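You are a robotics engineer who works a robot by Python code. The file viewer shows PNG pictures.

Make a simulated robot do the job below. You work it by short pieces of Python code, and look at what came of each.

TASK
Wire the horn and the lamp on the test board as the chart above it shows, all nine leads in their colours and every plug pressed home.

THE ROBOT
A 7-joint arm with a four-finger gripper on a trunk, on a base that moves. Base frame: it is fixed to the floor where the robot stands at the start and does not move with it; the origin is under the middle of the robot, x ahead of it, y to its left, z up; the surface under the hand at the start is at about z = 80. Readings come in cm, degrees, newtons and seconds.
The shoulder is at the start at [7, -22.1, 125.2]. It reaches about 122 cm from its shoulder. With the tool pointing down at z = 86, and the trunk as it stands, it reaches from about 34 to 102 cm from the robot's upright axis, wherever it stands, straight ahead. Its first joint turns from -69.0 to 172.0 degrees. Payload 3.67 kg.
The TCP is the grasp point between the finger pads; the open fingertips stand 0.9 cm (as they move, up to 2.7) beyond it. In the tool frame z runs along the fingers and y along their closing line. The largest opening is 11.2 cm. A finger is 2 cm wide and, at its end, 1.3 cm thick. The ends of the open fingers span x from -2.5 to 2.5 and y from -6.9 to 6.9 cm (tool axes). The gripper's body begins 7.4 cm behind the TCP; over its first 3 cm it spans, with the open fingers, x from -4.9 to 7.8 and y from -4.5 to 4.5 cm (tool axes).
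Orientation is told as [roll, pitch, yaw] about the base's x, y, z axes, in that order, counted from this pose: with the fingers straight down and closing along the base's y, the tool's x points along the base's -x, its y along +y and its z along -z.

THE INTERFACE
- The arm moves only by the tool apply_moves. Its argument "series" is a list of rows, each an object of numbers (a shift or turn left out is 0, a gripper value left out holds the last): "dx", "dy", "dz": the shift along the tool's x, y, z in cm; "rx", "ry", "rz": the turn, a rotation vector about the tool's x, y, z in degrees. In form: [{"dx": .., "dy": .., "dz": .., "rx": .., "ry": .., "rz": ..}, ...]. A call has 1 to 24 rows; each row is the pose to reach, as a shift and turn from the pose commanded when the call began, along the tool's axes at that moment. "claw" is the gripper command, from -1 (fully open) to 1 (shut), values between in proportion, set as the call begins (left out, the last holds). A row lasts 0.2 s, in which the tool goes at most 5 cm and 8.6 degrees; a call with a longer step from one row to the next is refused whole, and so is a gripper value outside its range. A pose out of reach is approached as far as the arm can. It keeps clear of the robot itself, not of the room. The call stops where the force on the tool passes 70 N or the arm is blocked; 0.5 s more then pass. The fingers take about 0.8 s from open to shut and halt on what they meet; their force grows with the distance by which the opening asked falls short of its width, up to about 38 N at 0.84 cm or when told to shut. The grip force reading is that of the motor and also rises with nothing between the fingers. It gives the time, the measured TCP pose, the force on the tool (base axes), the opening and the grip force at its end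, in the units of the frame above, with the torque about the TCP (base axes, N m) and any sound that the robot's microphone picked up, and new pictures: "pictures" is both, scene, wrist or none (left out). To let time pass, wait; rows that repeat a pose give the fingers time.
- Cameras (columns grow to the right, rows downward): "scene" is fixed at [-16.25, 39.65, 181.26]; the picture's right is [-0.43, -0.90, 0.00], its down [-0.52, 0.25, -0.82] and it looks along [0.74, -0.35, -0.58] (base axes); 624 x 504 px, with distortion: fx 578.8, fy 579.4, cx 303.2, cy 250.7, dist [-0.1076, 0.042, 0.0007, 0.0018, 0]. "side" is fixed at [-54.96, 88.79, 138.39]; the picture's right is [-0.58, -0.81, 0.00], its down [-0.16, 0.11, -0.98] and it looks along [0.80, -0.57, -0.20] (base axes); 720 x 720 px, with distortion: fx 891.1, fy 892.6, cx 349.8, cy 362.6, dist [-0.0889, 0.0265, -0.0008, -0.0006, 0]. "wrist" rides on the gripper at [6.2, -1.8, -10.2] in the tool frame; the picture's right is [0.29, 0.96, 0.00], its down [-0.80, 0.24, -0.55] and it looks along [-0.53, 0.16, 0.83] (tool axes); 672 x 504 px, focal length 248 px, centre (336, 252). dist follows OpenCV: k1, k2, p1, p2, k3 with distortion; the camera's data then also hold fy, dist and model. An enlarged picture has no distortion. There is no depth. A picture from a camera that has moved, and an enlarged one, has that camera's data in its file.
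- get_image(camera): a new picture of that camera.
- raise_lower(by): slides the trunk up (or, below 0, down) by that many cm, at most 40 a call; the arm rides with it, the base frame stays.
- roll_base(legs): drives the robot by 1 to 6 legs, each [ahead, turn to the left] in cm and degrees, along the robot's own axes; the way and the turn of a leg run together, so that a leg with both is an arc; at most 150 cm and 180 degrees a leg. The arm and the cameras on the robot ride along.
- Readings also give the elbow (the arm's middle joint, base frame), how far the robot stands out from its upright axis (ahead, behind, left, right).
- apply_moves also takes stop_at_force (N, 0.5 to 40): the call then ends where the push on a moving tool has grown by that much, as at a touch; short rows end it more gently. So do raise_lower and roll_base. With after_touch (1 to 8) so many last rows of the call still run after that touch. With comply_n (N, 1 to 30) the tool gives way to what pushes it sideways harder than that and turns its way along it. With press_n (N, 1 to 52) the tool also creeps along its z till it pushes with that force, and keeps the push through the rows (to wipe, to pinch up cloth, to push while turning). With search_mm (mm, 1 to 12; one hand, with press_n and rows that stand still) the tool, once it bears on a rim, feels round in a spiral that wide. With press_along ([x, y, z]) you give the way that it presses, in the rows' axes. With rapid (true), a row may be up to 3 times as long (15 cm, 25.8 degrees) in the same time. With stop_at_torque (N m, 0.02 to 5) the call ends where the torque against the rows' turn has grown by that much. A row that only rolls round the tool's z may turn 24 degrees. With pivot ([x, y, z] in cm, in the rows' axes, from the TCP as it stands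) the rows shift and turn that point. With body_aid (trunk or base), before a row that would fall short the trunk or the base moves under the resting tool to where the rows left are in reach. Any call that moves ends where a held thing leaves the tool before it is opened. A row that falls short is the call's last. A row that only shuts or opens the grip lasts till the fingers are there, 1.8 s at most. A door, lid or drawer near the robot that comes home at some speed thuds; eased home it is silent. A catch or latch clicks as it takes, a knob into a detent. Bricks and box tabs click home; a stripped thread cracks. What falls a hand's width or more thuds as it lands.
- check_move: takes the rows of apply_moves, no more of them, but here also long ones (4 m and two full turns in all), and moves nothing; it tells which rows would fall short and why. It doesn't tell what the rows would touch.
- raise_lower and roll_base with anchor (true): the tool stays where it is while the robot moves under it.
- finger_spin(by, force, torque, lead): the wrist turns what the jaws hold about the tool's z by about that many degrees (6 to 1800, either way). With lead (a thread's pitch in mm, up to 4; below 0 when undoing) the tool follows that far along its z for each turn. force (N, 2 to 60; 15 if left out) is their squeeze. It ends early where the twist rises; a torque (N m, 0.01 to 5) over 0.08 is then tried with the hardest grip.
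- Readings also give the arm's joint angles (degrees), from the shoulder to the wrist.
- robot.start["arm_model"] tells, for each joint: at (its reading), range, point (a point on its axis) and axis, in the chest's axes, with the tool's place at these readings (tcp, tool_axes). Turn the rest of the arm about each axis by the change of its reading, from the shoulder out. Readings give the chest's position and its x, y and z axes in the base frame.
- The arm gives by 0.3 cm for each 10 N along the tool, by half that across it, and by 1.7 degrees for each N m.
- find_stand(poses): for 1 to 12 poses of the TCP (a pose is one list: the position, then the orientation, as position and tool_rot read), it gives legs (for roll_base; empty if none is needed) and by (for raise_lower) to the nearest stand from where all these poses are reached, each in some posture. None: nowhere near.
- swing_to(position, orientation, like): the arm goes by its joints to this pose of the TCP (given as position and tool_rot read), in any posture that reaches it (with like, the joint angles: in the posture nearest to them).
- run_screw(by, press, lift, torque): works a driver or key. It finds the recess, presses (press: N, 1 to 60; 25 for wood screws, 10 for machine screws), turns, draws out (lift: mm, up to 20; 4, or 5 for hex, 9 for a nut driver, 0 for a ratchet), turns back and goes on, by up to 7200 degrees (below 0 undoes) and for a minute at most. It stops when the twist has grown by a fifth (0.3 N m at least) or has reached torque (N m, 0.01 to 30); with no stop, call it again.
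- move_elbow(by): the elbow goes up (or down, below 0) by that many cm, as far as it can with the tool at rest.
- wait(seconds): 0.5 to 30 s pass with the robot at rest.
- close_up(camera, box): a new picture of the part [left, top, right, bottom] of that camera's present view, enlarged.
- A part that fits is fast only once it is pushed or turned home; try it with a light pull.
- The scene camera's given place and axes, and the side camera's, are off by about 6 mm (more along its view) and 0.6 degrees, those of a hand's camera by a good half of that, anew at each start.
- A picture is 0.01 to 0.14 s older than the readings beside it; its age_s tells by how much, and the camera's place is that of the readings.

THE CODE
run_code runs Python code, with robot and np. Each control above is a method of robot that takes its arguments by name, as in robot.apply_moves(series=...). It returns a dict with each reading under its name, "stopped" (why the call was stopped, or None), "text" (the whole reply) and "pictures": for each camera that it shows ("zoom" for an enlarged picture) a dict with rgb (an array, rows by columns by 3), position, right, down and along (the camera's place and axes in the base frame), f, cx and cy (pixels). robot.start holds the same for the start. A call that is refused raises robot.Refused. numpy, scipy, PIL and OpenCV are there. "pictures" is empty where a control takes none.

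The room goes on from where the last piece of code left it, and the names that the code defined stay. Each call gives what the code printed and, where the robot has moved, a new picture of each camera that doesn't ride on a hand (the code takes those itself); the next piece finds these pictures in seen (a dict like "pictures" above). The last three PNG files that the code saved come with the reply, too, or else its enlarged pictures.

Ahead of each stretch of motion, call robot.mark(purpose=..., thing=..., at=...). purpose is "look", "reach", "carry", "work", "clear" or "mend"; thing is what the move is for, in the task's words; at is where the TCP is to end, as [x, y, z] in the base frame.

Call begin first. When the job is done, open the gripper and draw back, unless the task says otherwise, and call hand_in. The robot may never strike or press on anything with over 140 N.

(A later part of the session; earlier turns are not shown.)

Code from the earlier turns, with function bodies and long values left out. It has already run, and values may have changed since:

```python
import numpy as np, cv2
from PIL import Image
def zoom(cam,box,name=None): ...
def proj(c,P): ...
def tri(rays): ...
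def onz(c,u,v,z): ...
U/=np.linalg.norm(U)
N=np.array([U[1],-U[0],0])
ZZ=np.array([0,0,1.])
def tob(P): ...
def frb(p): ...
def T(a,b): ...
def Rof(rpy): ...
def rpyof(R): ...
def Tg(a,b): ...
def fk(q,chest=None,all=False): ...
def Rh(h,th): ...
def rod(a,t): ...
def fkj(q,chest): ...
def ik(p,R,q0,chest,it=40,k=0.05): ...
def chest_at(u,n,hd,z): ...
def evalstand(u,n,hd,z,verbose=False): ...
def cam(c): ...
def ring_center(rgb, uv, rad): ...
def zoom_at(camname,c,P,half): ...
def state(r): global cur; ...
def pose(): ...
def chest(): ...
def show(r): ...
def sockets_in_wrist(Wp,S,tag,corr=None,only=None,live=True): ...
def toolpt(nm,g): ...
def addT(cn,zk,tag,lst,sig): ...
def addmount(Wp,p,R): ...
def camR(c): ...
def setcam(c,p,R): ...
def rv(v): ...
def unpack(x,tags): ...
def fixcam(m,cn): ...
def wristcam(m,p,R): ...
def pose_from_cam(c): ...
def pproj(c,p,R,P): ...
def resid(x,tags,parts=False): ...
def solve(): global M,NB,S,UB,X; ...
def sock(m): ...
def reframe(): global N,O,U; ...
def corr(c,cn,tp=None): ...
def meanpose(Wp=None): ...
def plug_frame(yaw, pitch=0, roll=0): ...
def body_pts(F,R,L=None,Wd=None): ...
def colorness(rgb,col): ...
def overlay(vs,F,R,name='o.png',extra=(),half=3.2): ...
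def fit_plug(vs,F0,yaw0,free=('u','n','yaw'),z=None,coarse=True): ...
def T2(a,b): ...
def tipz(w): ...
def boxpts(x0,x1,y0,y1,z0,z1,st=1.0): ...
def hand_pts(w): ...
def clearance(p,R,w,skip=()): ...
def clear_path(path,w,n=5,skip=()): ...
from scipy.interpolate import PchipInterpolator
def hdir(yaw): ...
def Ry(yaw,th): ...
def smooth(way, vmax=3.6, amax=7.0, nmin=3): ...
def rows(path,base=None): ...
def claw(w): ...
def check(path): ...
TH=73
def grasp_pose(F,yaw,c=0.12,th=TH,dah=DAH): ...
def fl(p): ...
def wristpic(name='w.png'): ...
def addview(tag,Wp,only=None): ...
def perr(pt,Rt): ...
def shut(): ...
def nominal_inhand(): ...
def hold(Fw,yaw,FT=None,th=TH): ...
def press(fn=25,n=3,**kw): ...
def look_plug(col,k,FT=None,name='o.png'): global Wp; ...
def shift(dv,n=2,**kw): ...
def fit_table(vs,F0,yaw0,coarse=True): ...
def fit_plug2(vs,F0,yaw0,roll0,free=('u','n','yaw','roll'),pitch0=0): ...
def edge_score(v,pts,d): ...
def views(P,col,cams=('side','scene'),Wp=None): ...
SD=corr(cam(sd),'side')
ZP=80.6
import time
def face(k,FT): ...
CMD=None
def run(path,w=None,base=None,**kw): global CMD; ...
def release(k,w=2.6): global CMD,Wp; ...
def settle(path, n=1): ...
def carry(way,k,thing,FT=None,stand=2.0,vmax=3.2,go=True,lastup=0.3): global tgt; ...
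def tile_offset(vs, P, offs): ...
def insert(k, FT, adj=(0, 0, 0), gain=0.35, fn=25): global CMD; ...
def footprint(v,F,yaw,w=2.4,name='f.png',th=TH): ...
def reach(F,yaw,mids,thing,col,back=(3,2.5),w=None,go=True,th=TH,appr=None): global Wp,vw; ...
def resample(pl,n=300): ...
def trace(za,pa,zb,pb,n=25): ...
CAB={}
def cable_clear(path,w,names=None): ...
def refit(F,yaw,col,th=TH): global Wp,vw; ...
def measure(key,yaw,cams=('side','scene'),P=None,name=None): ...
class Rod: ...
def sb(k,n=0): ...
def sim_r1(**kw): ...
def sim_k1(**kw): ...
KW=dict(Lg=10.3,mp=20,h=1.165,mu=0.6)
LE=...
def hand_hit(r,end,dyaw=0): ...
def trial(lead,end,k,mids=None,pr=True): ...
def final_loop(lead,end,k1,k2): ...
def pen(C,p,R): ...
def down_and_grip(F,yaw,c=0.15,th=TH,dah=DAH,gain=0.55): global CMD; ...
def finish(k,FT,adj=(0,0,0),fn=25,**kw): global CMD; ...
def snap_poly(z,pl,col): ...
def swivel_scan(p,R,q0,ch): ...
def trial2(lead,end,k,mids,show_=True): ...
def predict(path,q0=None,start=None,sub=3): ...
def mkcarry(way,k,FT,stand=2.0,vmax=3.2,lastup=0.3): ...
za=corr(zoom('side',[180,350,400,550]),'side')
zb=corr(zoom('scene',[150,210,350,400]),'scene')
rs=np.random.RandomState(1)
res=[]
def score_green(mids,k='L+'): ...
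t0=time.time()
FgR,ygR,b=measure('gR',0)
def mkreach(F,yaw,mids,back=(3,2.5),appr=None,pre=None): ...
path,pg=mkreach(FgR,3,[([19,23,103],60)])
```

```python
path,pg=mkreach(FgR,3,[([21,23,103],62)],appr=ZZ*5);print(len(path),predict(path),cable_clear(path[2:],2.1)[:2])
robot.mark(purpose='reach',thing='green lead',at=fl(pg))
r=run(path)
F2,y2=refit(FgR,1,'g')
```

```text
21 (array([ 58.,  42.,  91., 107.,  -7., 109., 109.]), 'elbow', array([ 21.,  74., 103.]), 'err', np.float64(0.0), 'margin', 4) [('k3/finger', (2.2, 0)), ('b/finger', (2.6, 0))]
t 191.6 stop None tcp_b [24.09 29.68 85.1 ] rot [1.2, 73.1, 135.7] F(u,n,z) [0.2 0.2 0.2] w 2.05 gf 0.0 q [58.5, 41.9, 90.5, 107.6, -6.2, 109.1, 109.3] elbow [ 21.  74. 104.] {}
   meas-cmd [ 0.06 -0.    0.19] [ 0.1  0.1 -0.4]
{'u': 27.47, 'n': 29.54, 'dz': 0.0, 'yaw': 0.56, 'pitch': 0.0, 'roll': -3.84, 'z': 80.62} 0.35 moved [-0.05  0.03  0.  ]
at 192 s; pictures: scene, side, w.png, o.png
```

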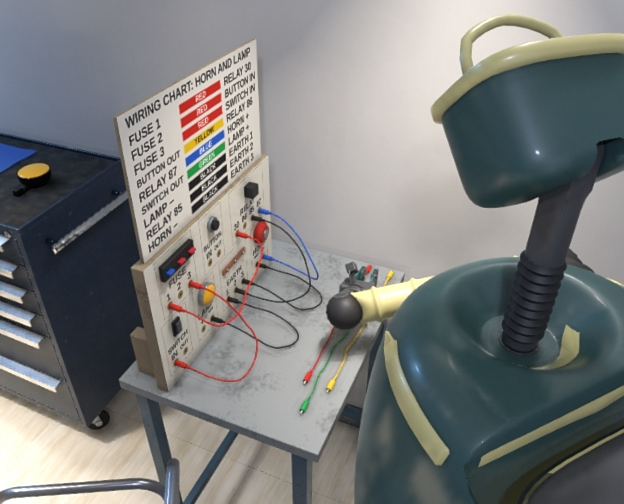

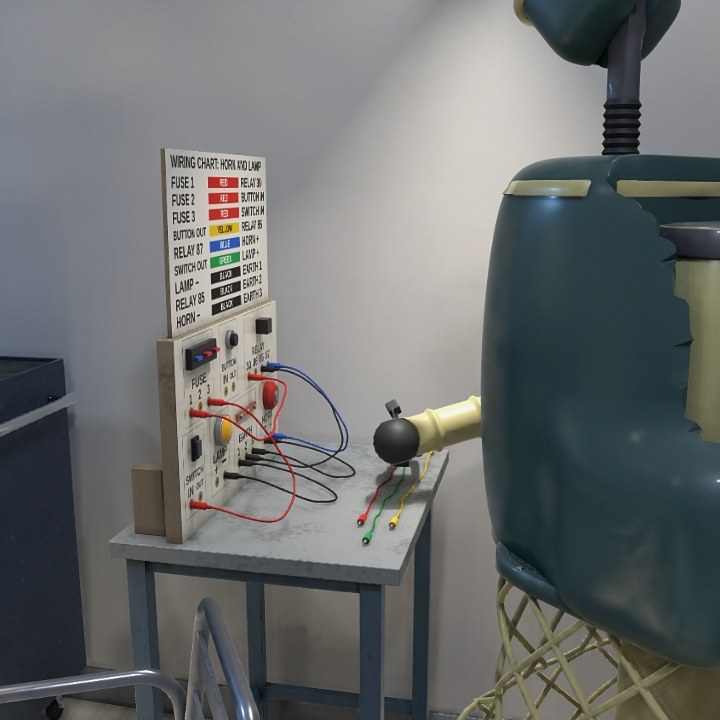

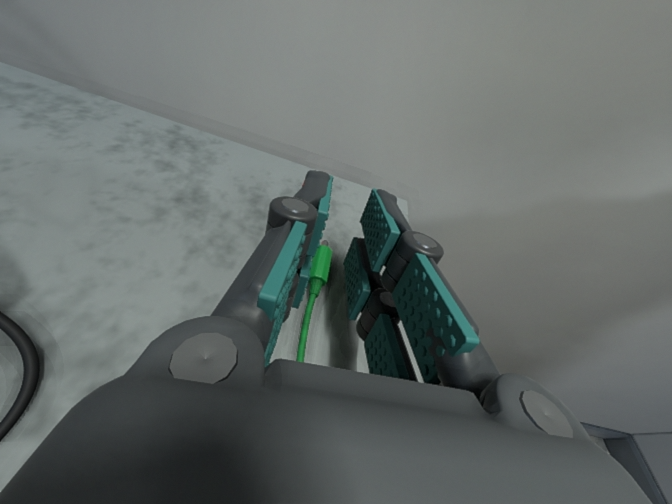

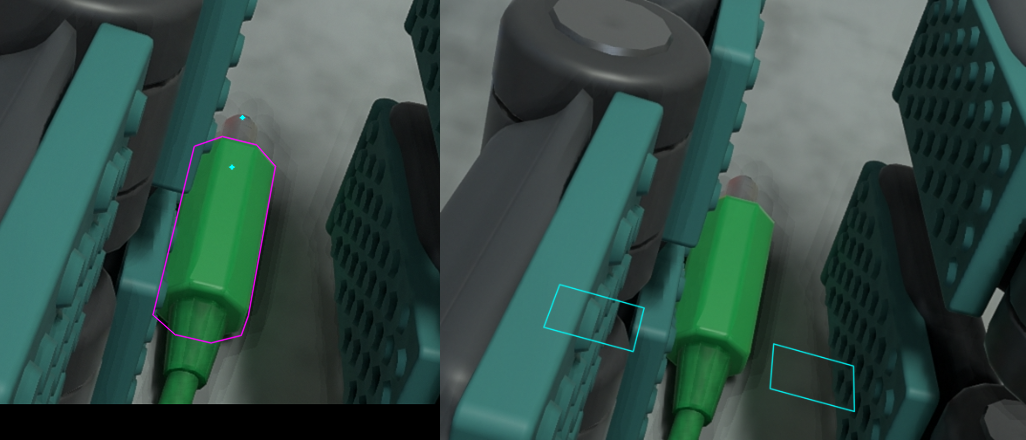

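```python
FT=down_and_grip(F2+0.05*N,2,c=0.3)
if 1.0<cur['gripper_width']<1.5:
    wy=[([27,29.3,84],5),([14,25,91],55),([0,20,90.5],80),([-4.3,10.5,88.5],90),([-5.8,5.6,87.6],90)]
    tgt=hold(S['L+']+N*2,90,FT)
    pth=settle(smooth([CMD]+[hold(frb(b),y,FT) for b,y in wy]+[hold(frb([-9.5,4.0,86.3]),90,FT),tgt],vmax=2.9))
    print(len(pth),predict(pth),clear_path(pth[2:],1.2),cable_clear(pth,1.2));check(pth)
```

```text
t 192.5 stop None tcp_b [24.04 29.59 83.65] rot [0.9, 73.1, 134.4] F(u,n,z) [ 0.7 -0.   1. ] w 2.05 gf 0.0 q [57.7, 40.9, 90.3, 105.9, -6.4, 109.4, 110.4] elbow [ 21.  73. 103.] {}
   meas-cmd [ 0.09 -0.05  0.25] [ 0.1  0.1 -0.3]
t 193.1 stop None tcp_b [24.07 29.61 83.65] rot [0.8, 73.1, 134.3] F(u,n,z) [ 0.3 -0.4  0.4] w 1.29 gf 37.7 q [57.7, 41.0, 90.3, 105.9, -6.4, 109.3, 110.4] elbow [ 21.  73. 103.] {}
in hand [-1.82  0.    4.18] nominal [-1.54  0.    4.13]
24 (array([ 68.,  31.,  79., 112., -14.,  43.,  90.]), 'elbow', array([ 20.,  62., 107.]), 'err', np.float64(0.0), 'margin', 6) [('finger/plugL-', (1.49, 21)), ('finger/lamp', (1.82, 19)), ('finger/board', (2.25, 21)), ('knuckle/plugL-', (4.04, 21)), ('knuckle/lamp', (4.08, 21))] [('r1/body', (-0.1, 22)), ('r1/knuckle', (0.0, 21)), ('r1/box', (0.4, 23)), ('r2/knuckle', (1.3, 19)), ('r1/cam', (1.6, 23))]
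every row is in reach
at 193 s; pictures: scene, side
```

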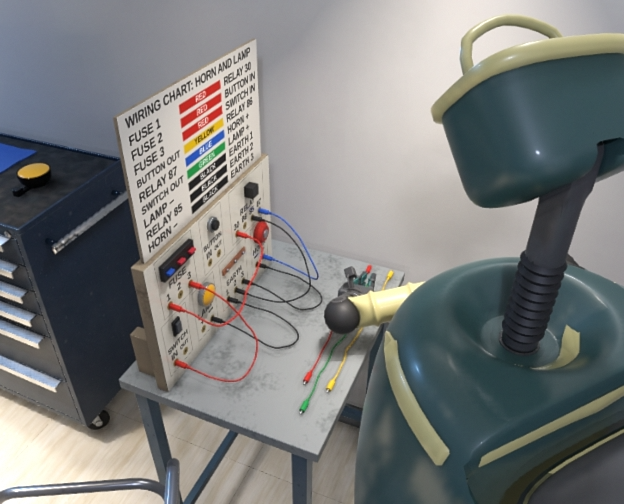

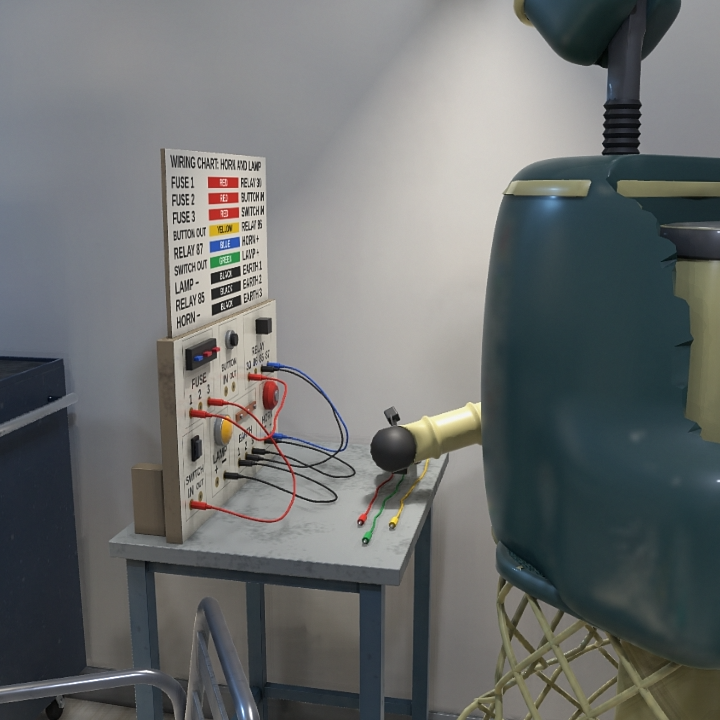

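```python
robot.mark(purpose='carry',thing='green lead to LAMP +',at=fl(hold(S['L+'],90,FT)[0]))
r=run(pth)
vs=look_plug('g','L+',FT)
Image.fromarray(zoom('side',[180,370,440,580])['rgb']).save('z1.png')
Image.fromarray(zoom('scene',[150,250,400,450])['rgb']).save('z2.png')
```

```text
t 198.2 stop None tcp_b [-9.81  5.31 88.44] rot [0.4, 72.9, -138.1] F(u,n,z) [-0.1  0.6 -0.1] w 1.29 gf 37.6 q [67.9, 30.7, 79.4, 111.5, -14.5, 42.9, 89.9] elbow [ 20.  62. 107.] {}
   meas-cmd [ 0.17 -0.15 -0.01] [ 0.1 -0.1 -0.2]
face [ 0.16  1.9  -0.01]
at 198 s; pictures: scene, side, o.png, z1.png, z2.png
```

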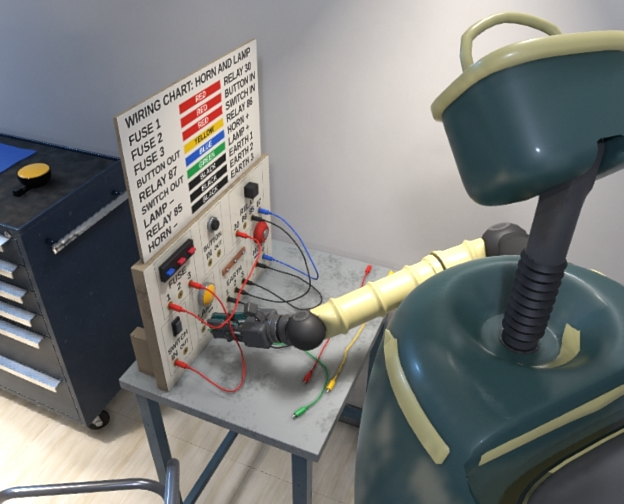

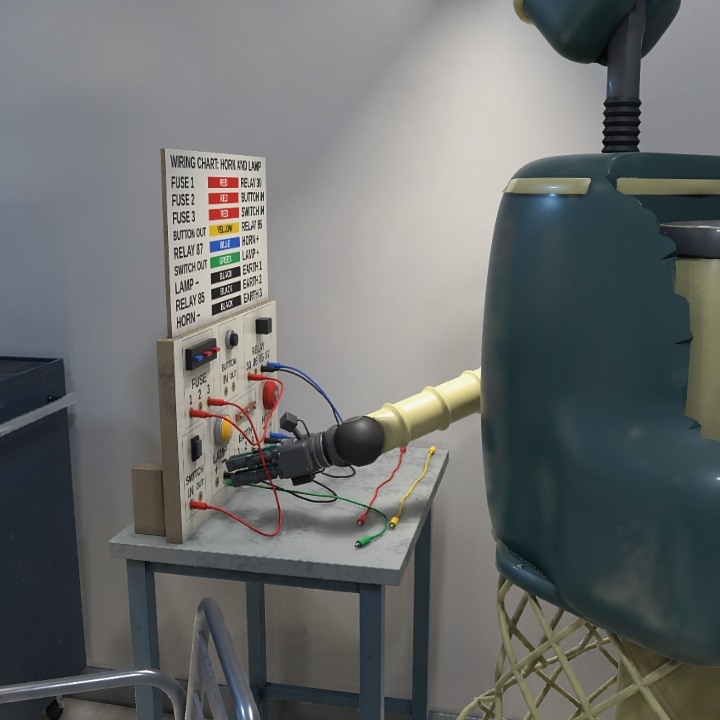

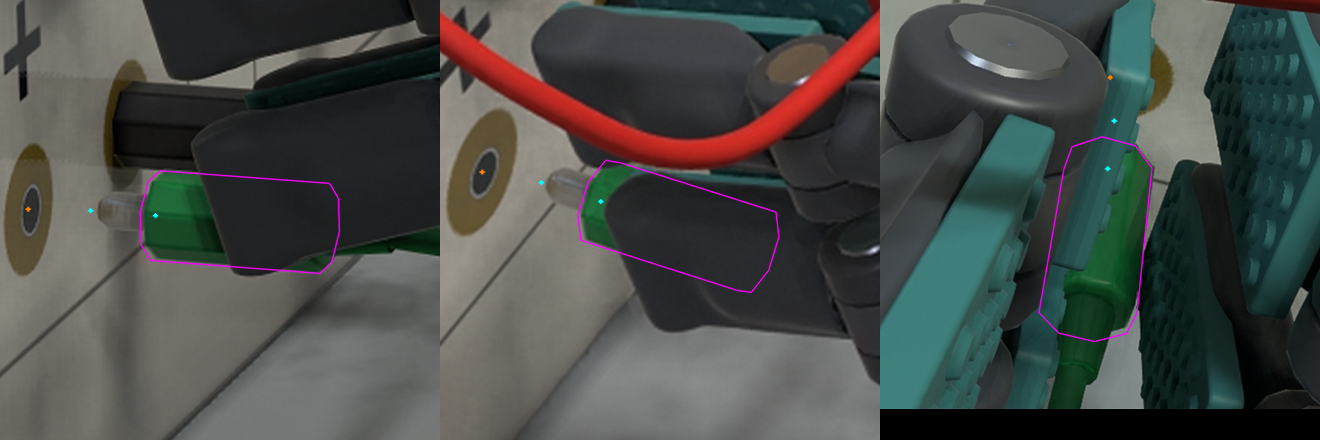

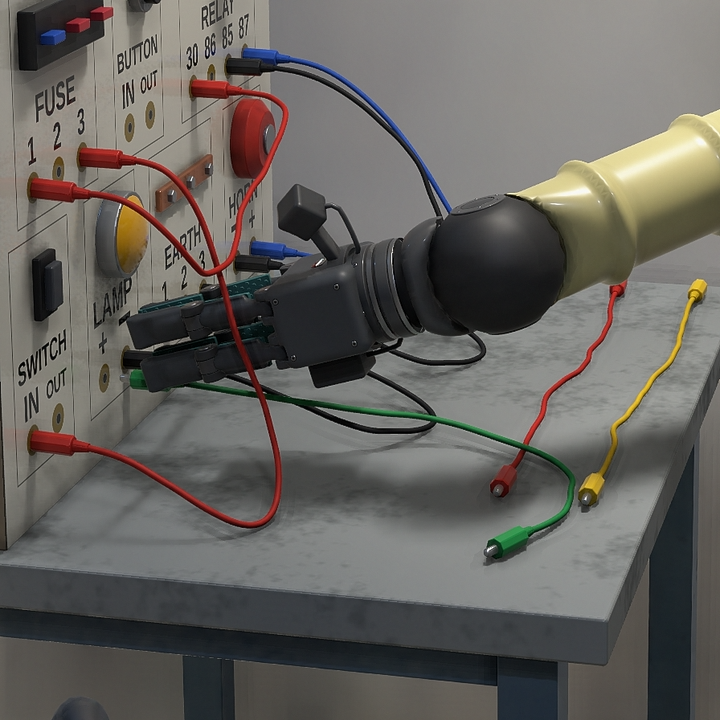

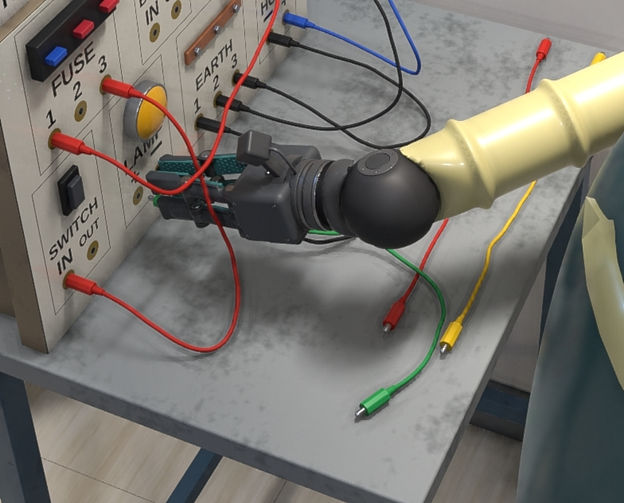

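```python
o=tile_offset(vs,S['L+']+N,[(4,-1),(3,1)]);print(o.round(2))
ok=insert('L+',FT,adj=o,gain=0.7);print(ok)
vs=look_plug('g','L+',FT)
Fg,yg,a=measure('gL',158,P=onz(SD,364,542,ZP),name='o2.png')
Image.fromarray(zoom('side',[180,370,440,580])['rgb']).save('z1.png')
```

```text
[-0.03  0.07  0.03]
t 199.6 stop None tcp_b [-10.01   4.16  88.38] rot [0.6, 72.8, -138.1] F(u,n,z) [ 0.8  5.  -0.2] w 1.29 gf 37.6 q [68.2, 29.3, 79.5, 109.9, -13.7, 42.8, 89.7] elbow [ 20.  61. 107.] {}
   meas-cmd [ 0.06  0.35 -0.04] [-0.1 -0.2 -0.2]
face [-0.04  0.78 -0.05]
t 200.6 stop None tcp_b [-10.03   3.5   88.43] rot [0.5, 72.3, -138.0] F(u,n,z) [ 0.8 13.6  1. ] w 1.29 gf 38.2 q [68.8, 28.7, 79.3, 109.0, -12.6, 42.4, 89.5] elbow [ 20.  60. 107.] {}
['mean force: [-6.97, -6.82, 0.41]', 'heard: snap']
face [-0.08  0.15 -0.03]
t 201.5 stop None tcp_b [-10.04   3.55  88.38] rot [0.9, 73.2, -137.8] F(u,n,z) [ 1.7 -4.1  0.8] w 1.29 gf 38.0 q [68.1, 28.9, 79.7, 109.2, -14.2, 42.5, 90.0] elbow [ 20.  60. 107.] {}
{'mean force': [4.16, 0.8, -0.1]}
pull -3.7 face [-0.06  0.15 -0.03]
True
face [-0.08  0.02 -0.13]
gL {'u': -21.27, 'n': 29.2, 'dz': 0.0, 'yaw': 159.54, 'pitch': 0.0, 'roll': 30.9, 'z': 80.64} 0.41
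at 202 s; pictures: scene, side, o.png, o2.png, z1.png
```

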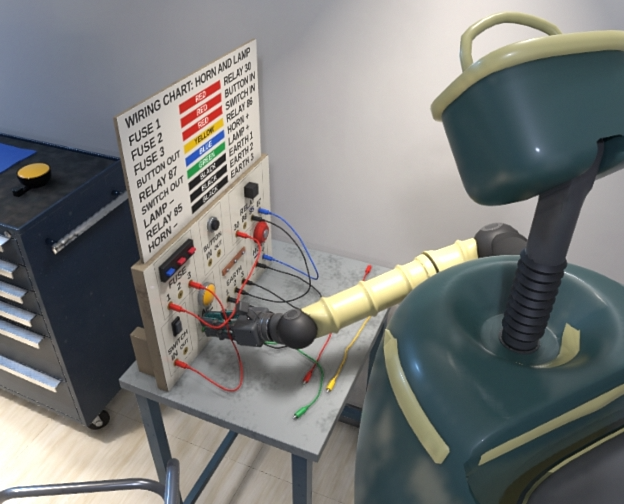

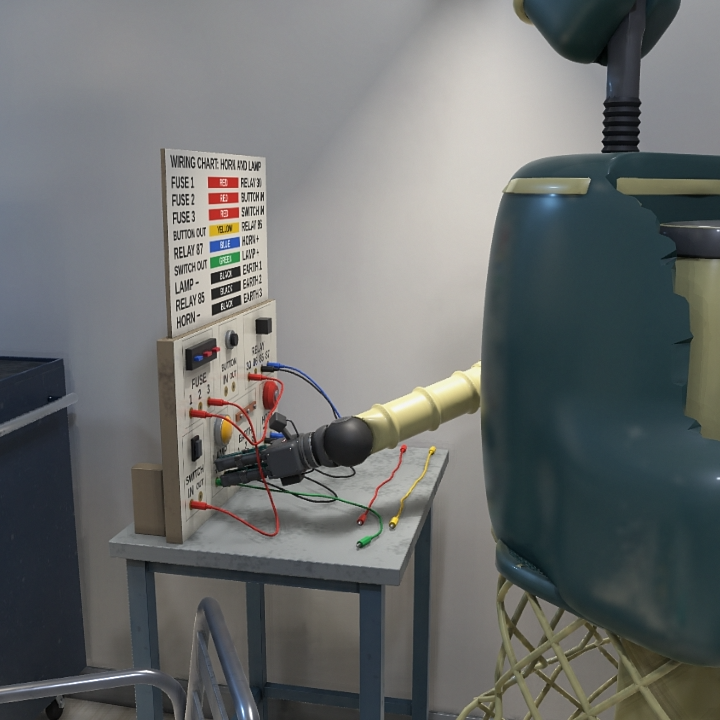

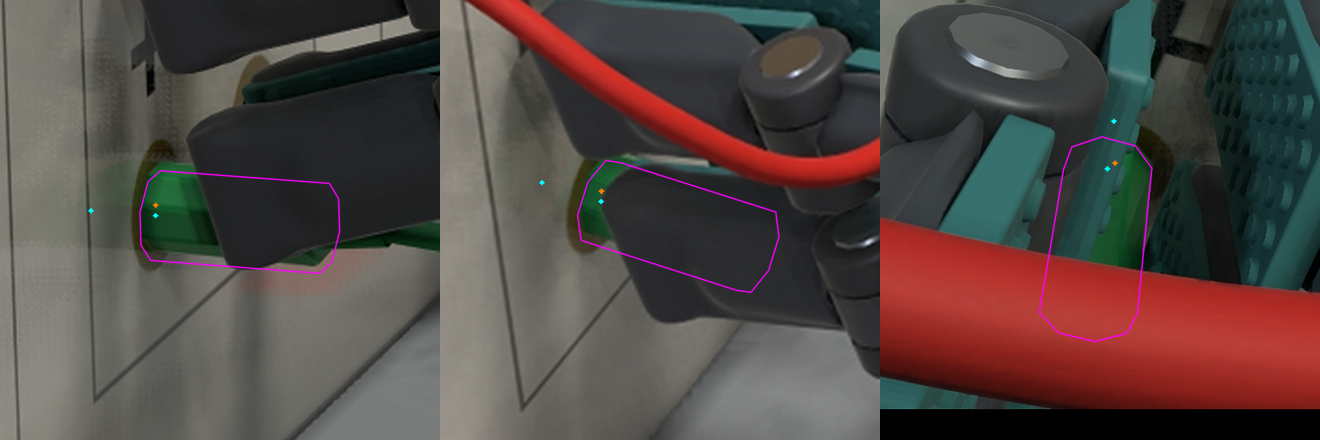

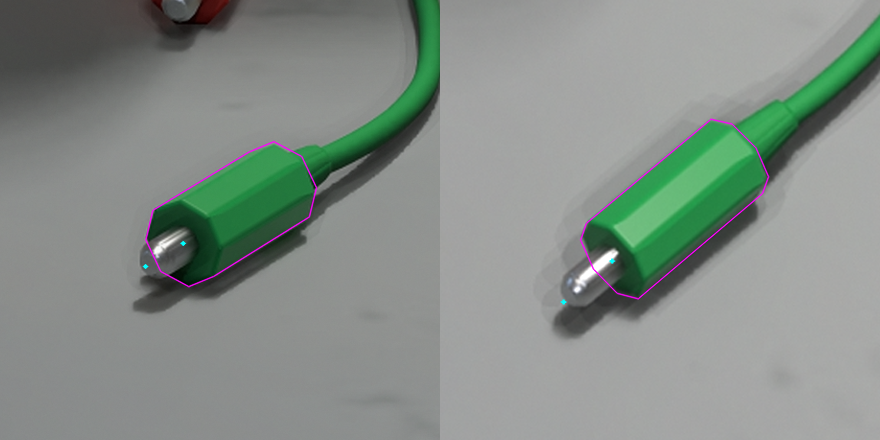

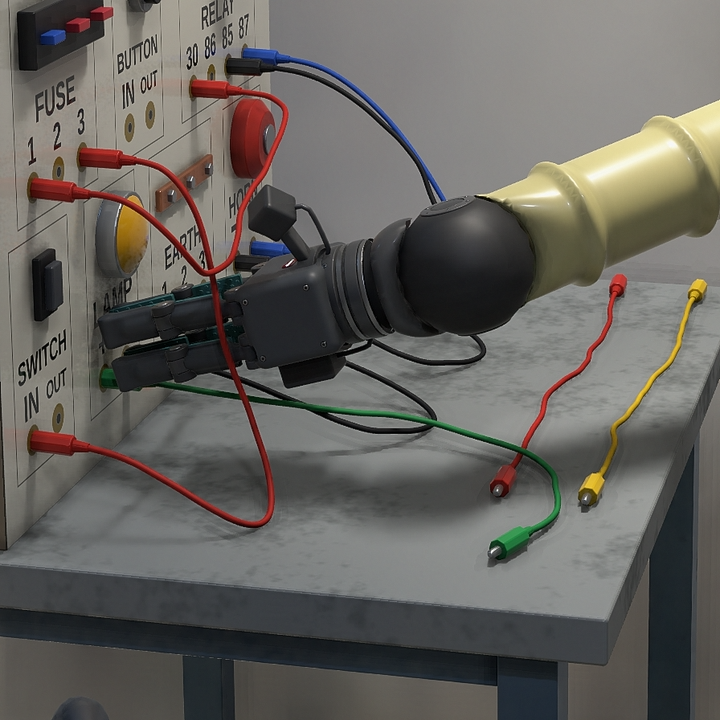

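```python
release('L+',2.3)
pg,Rg=grasp_pose(Fg,yg,c=0.15);p,R=CMD
way=[(p,R),(p+N*2.5+ZZ*1.5+U*0.7,R),(p+N*8+ZZ*3+U*3.5,R),(frb([-8,25,91]),Ry(115,TH)),(pg+ZZ*5-hdir(yg)*1.5,Rg),(pg+ZZ*1.6,Rg)]
path=settle(smooth(way));print(len(path),predict(path),clear_path(path[2:],2.3),cable_clear(path[4:],2.3));check(path)
```

```text
t 202.3 stop None tcp_b [-10.17   3.52  88.4 ] rot [0.2, 73.0, -138.7] F(u,n,z) [ 1.2 -0.3  0.2] w 2.27 gf 0.2 q [68.2, 28.8, 79.7, 109.2, -13.8, 42.6, 89.9] elbow [ 20.  60. 107.] {}
19 (array([ 68.,  47.,  75., 115., -29., -34.,  79.]), 'elbow', array([ 24.,  76., 110.]), 'err', np.float64(0.0), 'margin', 18) [('finger/table', (1.74, 16)), ('knuckle/table', (2.87, 16)), ('box/table', (2.97, 16)), ('finger/lamp', (3.88, 0)), ('finger/plugL+', (4.23, 0))] [('r1/finger', (1.7, 0)), ('r2/finger', (2.6, 0)), ('r1/knuckle', (3.3, 0)), ('r2/knuckle', (5.4, 0)), ('r1/body', (9.1, 0))]
every row is in reach
at 202 s; pictures: scene, side
```

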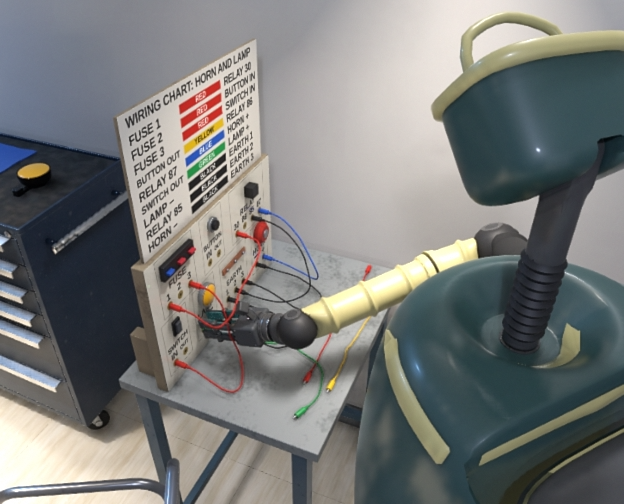

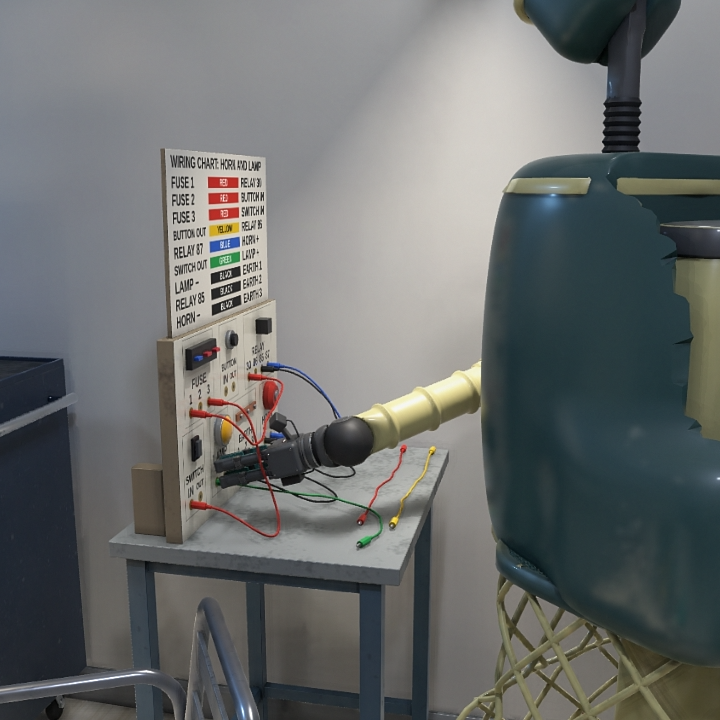

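```python
robot.mark(purpose='reach',thing='green lead, second plug',at=fl(pg))
r=run(path)
F2,y2=refit(Fg,yg,'g')
za=corr(zoom('side',[180,380,380,560]),'side');zb=corr(zoom('scene',[150,250,330,410]),'scene')
Image.fromarray(za['rgb']).save('z1.png');Image.fromarray(zb['rgb']).save('z2.png')
```

```text
t 206.4 stop None tcp_b [-17.64  30.5   84.76] rot [0.0, 72.9, -69.1] F(u,n,z) [ 0.3 -0.1  0.1] w 2.27 gf 0.1 q [68.7, 47.2, 74.1, 115.4, -27.8, -33.4, 77.8] elbow [ 24.  76. 110.] {}
   meas-cmd [ 0.35  0.09 -0.15] [ 0.  -0.1 -0. ]
{'u': -21.24, 'n': 29.16, 'dz': 0.0, 'yaw': 159.34, 'pitch': 0.0, 'roll': 33.05, 'z': 80.64} 0.64 moved [ 0.03 -0.04 -0.  ]
at 206 s; pictures: scene, side, o.png, z1.png, z2.png
```

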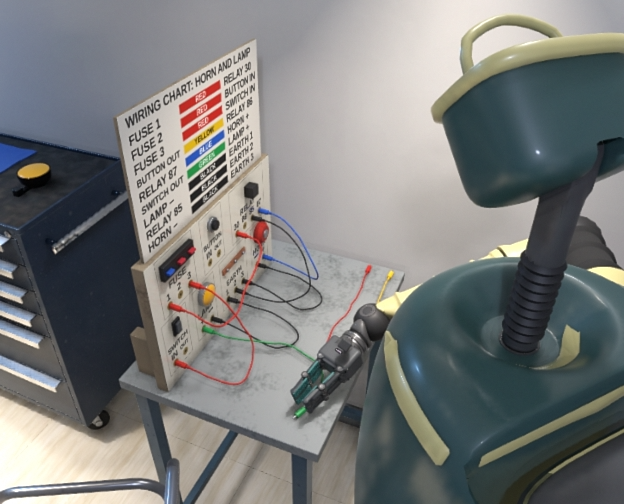

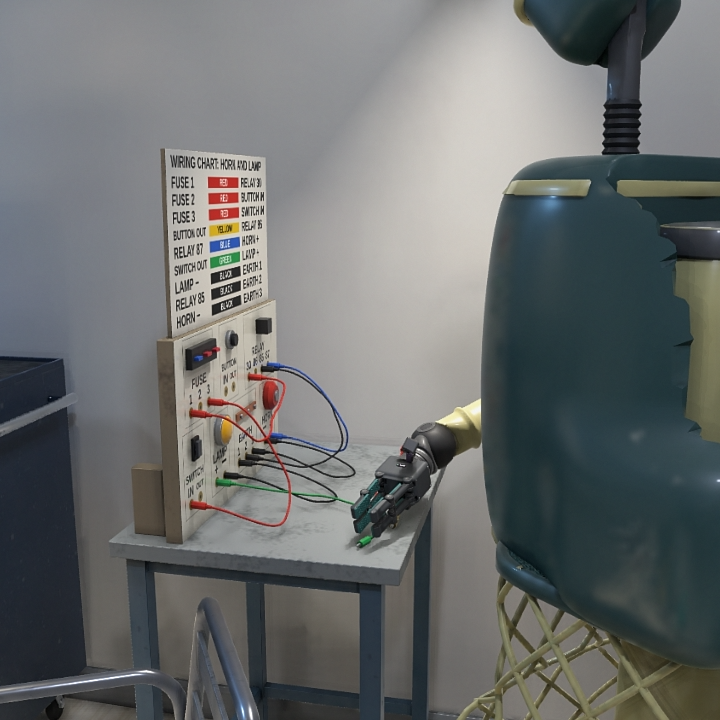

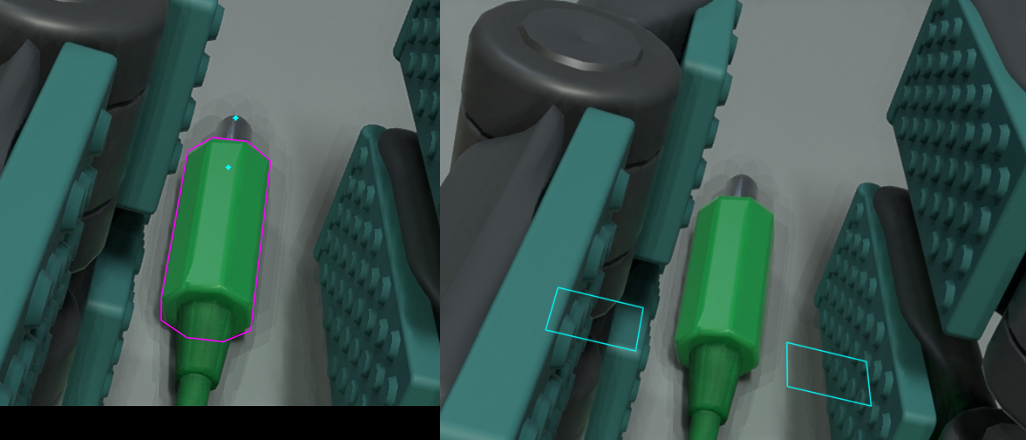

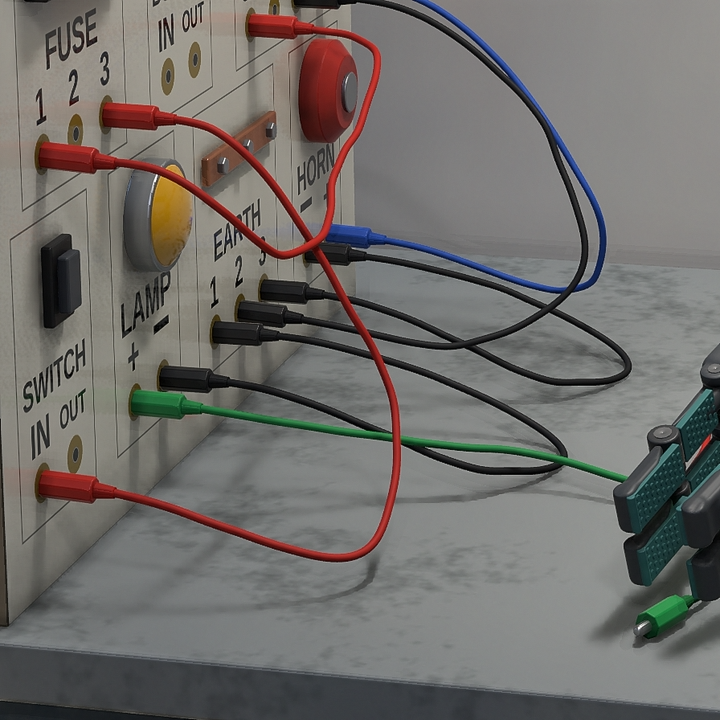

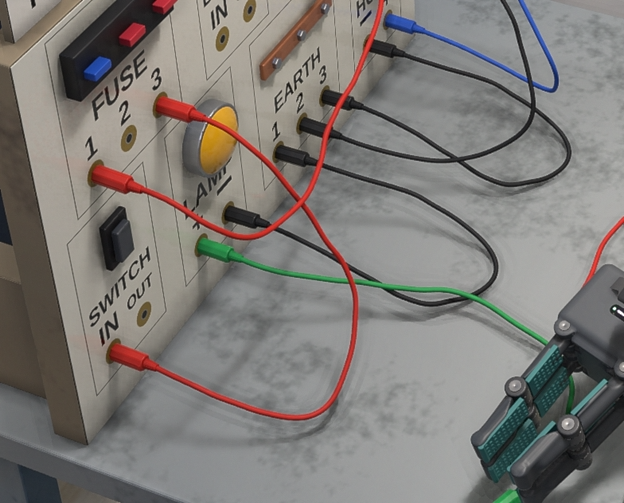

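```python
CAB['r1']=trace(za,[(176,119),(220,133),(260,168),(305,235),(350,310),(385,375),(397,430),(392,490),(380,535),(360,556),(320,554),(250,530),(180,508),(113,492)],zb,[(207,116),(240,138),(275,172),(310,218),(340,262),(355,295),(352,345),(338,390),(318,413),(285,416),(240,403),(195,385),(160,369)])
CAB['r2']=trace(za,[(113,161),(160,172),(205,200),(245,235),(285,254),(315,243),(329,215),(333,180),(358,130),(377,80),(372,48),(345,33),(315,29)],zb,[(145,190),(175,205),(210,226),(245,237),(280,222),(308,195),(325,145),(342,100),(365,55),(380,10),(378,-30),(350,-55)])
for k in('r1','r2'): print(k,tob(CAB[k])[::2].round(0).astype(int).tolist(),pen(CAB[k],*hold(S['SO'],90)))
FT=down_and_grip(F2,y2,c=0.2)
wy=[([-21,28.5,84],155),([-20.5,19,88],112),([-19,10,87.3],92)]
pth=mkcarry(wy,'SO',FT,lastup=0.6,vmax=3.0);print(len(pth),predict(pth),clear_path(pth[2:],1.2),cable_clear(pth,1.2));check(pth)
```

```text
r1 [[-12, 4, 101], [-12, 7, 100], [-12, 9, 97], [-12, 11, 94], [-11, 12, 91], [-11, 14, 88], [-13, 15, 86], [-14, 15, 83], [-17, 15, 82], [-20, 13, 82], [-21, 10, 84], [-22, 7, 85], [-22, 4, 85]] {'fing': 1.3, 'body': 1.8, 'cam': 6.7, 'neck': 3.7, 'ball': 9.5}
r2 [[-20, 4, 101], [-20, 7, 100], [-19, 9, 97], [-16, 10, 96], [-12, 11, 95], [-9, 10, 95], [-6, 9, 96], [-2, 8, 96], [1, 8, 97], [3, 9, 99], [6, 8, 101], [9, 6, 101], [11, 3, 101]] {'fing': 2.3, 'body': 2.0, 'cam': 1.2, 'neck': 4.7, 'ball': 10.2}
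t 207.4 stop None tcp_b [-18.03  30.3   83.35] rot [0.0, 72.9, -69.1] F(u,n,z) [-0.3  0.2 -0.7] w 2.27 gf 0.1 q [67.6, 46.5, 73.9, 114.2, -27.6, -33.4, 76.4] elbow [ 24.  76. 109.] {}
   meas-cmd [ 0.08 -0.03 -0.04] [ 0.2 -0.1 -0.1]
t 208.0 stop None tcp_b [-17.97  30.35  83.57] rot [0.2, 72.9, -69.0] F(u,n,z) [ 0.1 -0.4 -0.8] w 1.26 gf 37.5 q [66.8, 46.6, 74.9, 114.0, -28.7, -33.7, 77.2] elbow [ 24.  76. 109.] {}
in hand [-1.73  0.    4.13] nominal [-1.54  0.    4.13]
16 (array([ 68.,  24.,  77., 114., -15.,  52.,  91.]), 'elbow', array([ 18.,  57., 106.]), 'err', np.float64(0.0), 'margin', 13) [('finger/plugSI', (1.5, 13)), ('finger/board', (2.23, 13)), ('finger/switch', (2.73, 13)), ('knuckle/plugSI', (3.99, 13)), ('finger/table', (4.91, 0))] [('r1/finger', (1.9, 15)), ('r1/knuckle', (1.9, 15)), ('r1/body', (2.0, 14)), ('r2/body', (2.4, 15)), ('r2/knuckle', (2.6, 13))]
every row is in reach
at 208 s; pictures: scene, side
```

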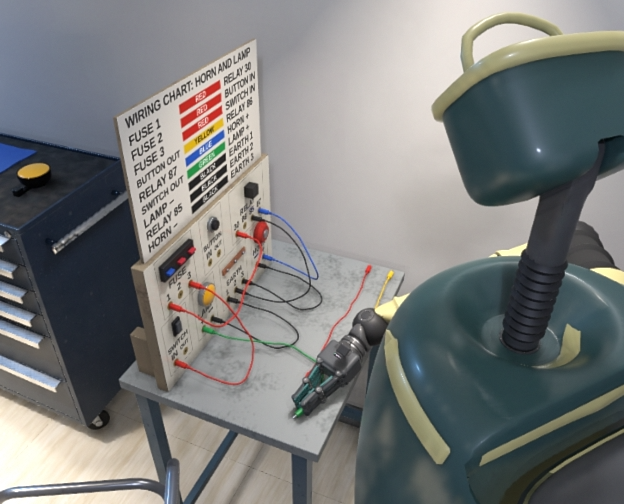

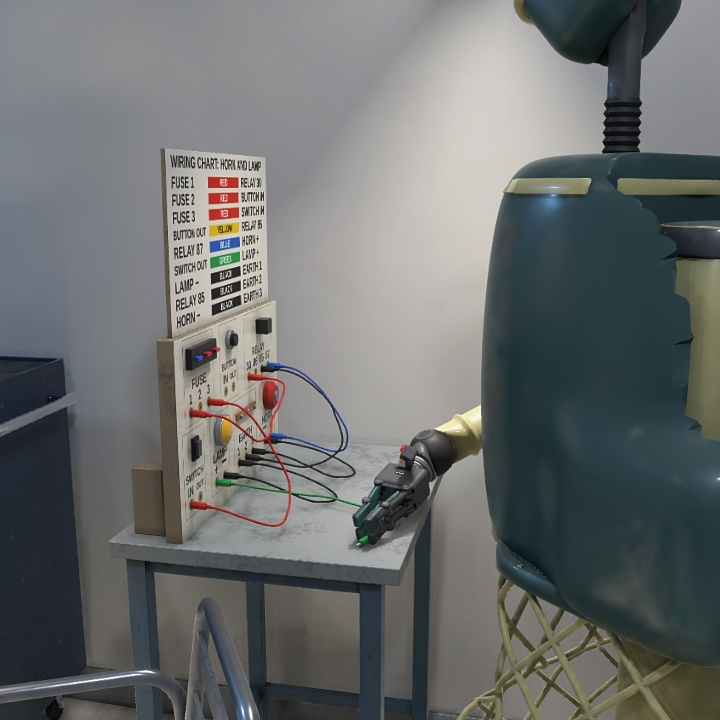

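```python
robot.mark(purpose='carry',thing='green lead to SWITCH OUT',at=fl(hold(S['SO'],90,FT)[0]))
r=run(pth)
vs=look_plug('g','SO',FT)
Image.fromarray(zoom('side',[180,370,440,580])['rgb']).save('z1.png')
```

```text
t 211.5 stop None tcp_b [-17.9    5.36  88.46] rot [-0.6, 72.9, -139.2] F(u,n,z) [0.3 0.6 0.3] w 1.26 gf 38.1 q [68.4, 24.2, 76.5, 113.8, -14.6, 51.9, 91.4] elbow [ 18.  57. 106.] {}
   meas-cmd [ 0.09 -0.09  0.12] [ 0.1 -0.1  0.2]
face [0.12 1.94 0.05]
at 212 s; pictures: scene, side, o.png, z1.png
```

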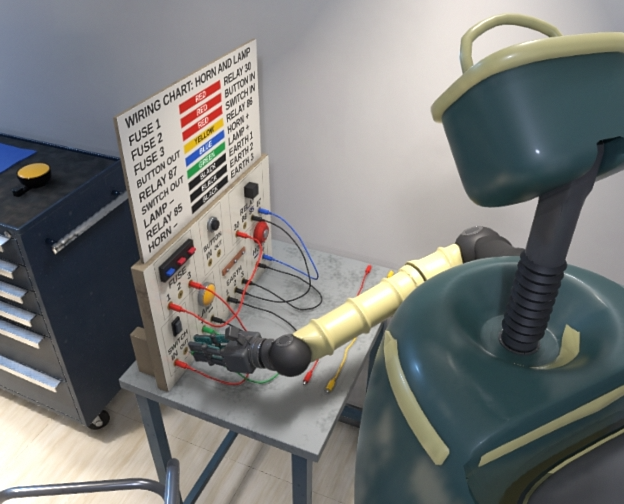

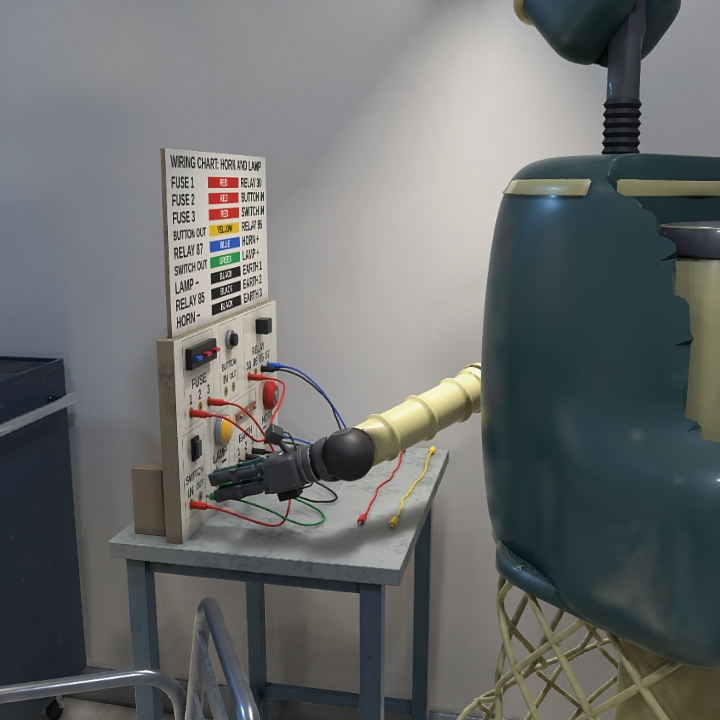

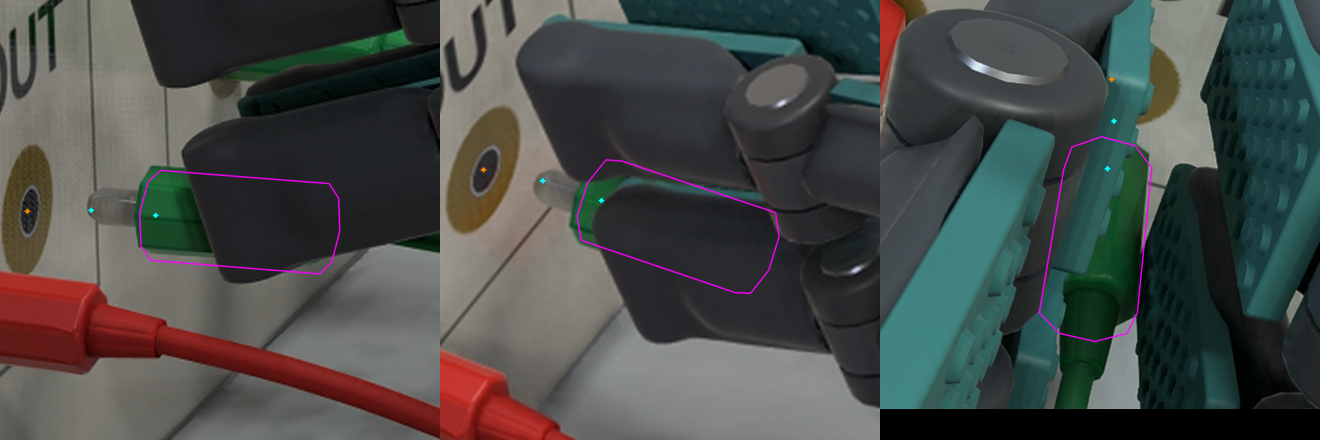

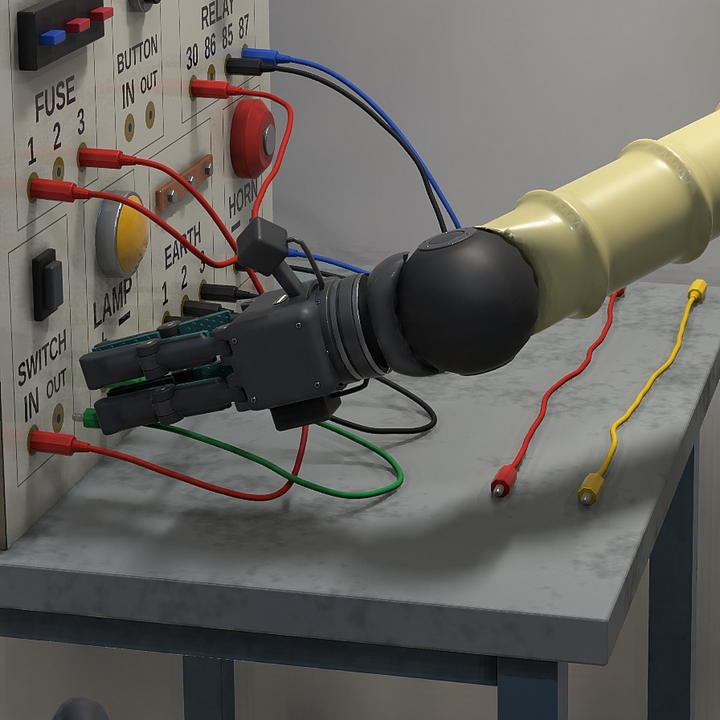

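```python
o=tile_offset(vs,S['SO']+N,[(-5,-6),(-9,-1)]);print(o.round(2))
ok=insert('SO',FT,adj=o*np.array([0.7,1,1]),gain=0.7);print(ok)
vs=look_plug('g','SO',FT)
FrR,yrR,a=measure('r3R',0);FrL,yrL,b=measure('r3L',180);FyR,yyR,c=measure('yR',0);FyL,yyL,d_=measure('yL',180)
Image.fromarray(np.concatenate([np.concatenate([a,b],1),np.concatenate([c,d_],1)],0)).resize((1320,660)).save('o2.png')
```

```text
[-0.15 -0.03  0.14]
t 213.6 stop stopped in row 6: the force on the tool changed by as much as was asked; the commanded pose now lies on the row's line, as far along as the tool got tcp_b [-18.02   4.06  88.28] rot [-0.9, 72.8, -139.3] F(u,n,z) [-0.7  1.4 -0.3] w 1.26 gf 37.7 q [68.6, 23.2, 76.7, 111.9, -14.1, 50.9, 91.5] elbow [ 17.  56. 106.] {}
   meas-cmd [-0.04  0.19  0.12] [ 0.3 -0.2  0.2]
face [-0.16  0.59  0.07]
t 214.5 stop None tcp_b [-17.9    3.43  88.26] rot [-0.9, 72.3, -139.4] F(u,n,z) [-1.  10.5 -0.8] w 1.26 gf 38.2 q [69.0, 22.6, 76.7, 111.1, -13.1, 50.6, 91.3] elbow [ 17.  55. 107.] {}
['mean force: [-6.84, -5.09, 0.53]', 'heard: snap']
face [-0.04 -0.01  0.02]
t 215.3 stop None tcp_b [-17.89   3.46  88.22] rot [-1.0, 72.9, -139.3] F(u,n,z) [-0.8 -4.  -1.7] w 1.26 gf 37.5 q [68.6, 22.8, 76.9, 111.2, -14.3, 50.5, 91.6] elbow [ 17.  56. 106.] {}
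{'mean force': [1.36, 3.61, -1.21]}
pull -3.4 face [-0.04 -0.01  0.02]
True
face [-0.    0.02 -0.12]
r3R {'u': 35.49, 'n': 27.1, 'dz': 0.0, 'yaw': 3.89, 'pitch': 0.0, 'roll': 4.3, 'z': 80.62} 0.48
r3L {'u': -11.47, 'n': 27.19, 'dz': 0.0, 'yaw': 180.6, 'pitch': 0.0, 'roll': 1.8, 'z': 80.61} 0.46
yR {'u': 35.43, 'n': 33.69, 'dz': 0.0, 'yaw': -0.56, 'pitch': 0.0, 'roll': 2.16, 'z': 80.61} 0.29
yL {'u': -11.63, 'n': 32.86, 'dz': 0.0, 'yaw': 178.93, 'pitch': 0.0, 'roll': -2.33, 'z': 80.61} 0.41
at 215 s; pictures: scene, side, o.png, o2.png
```

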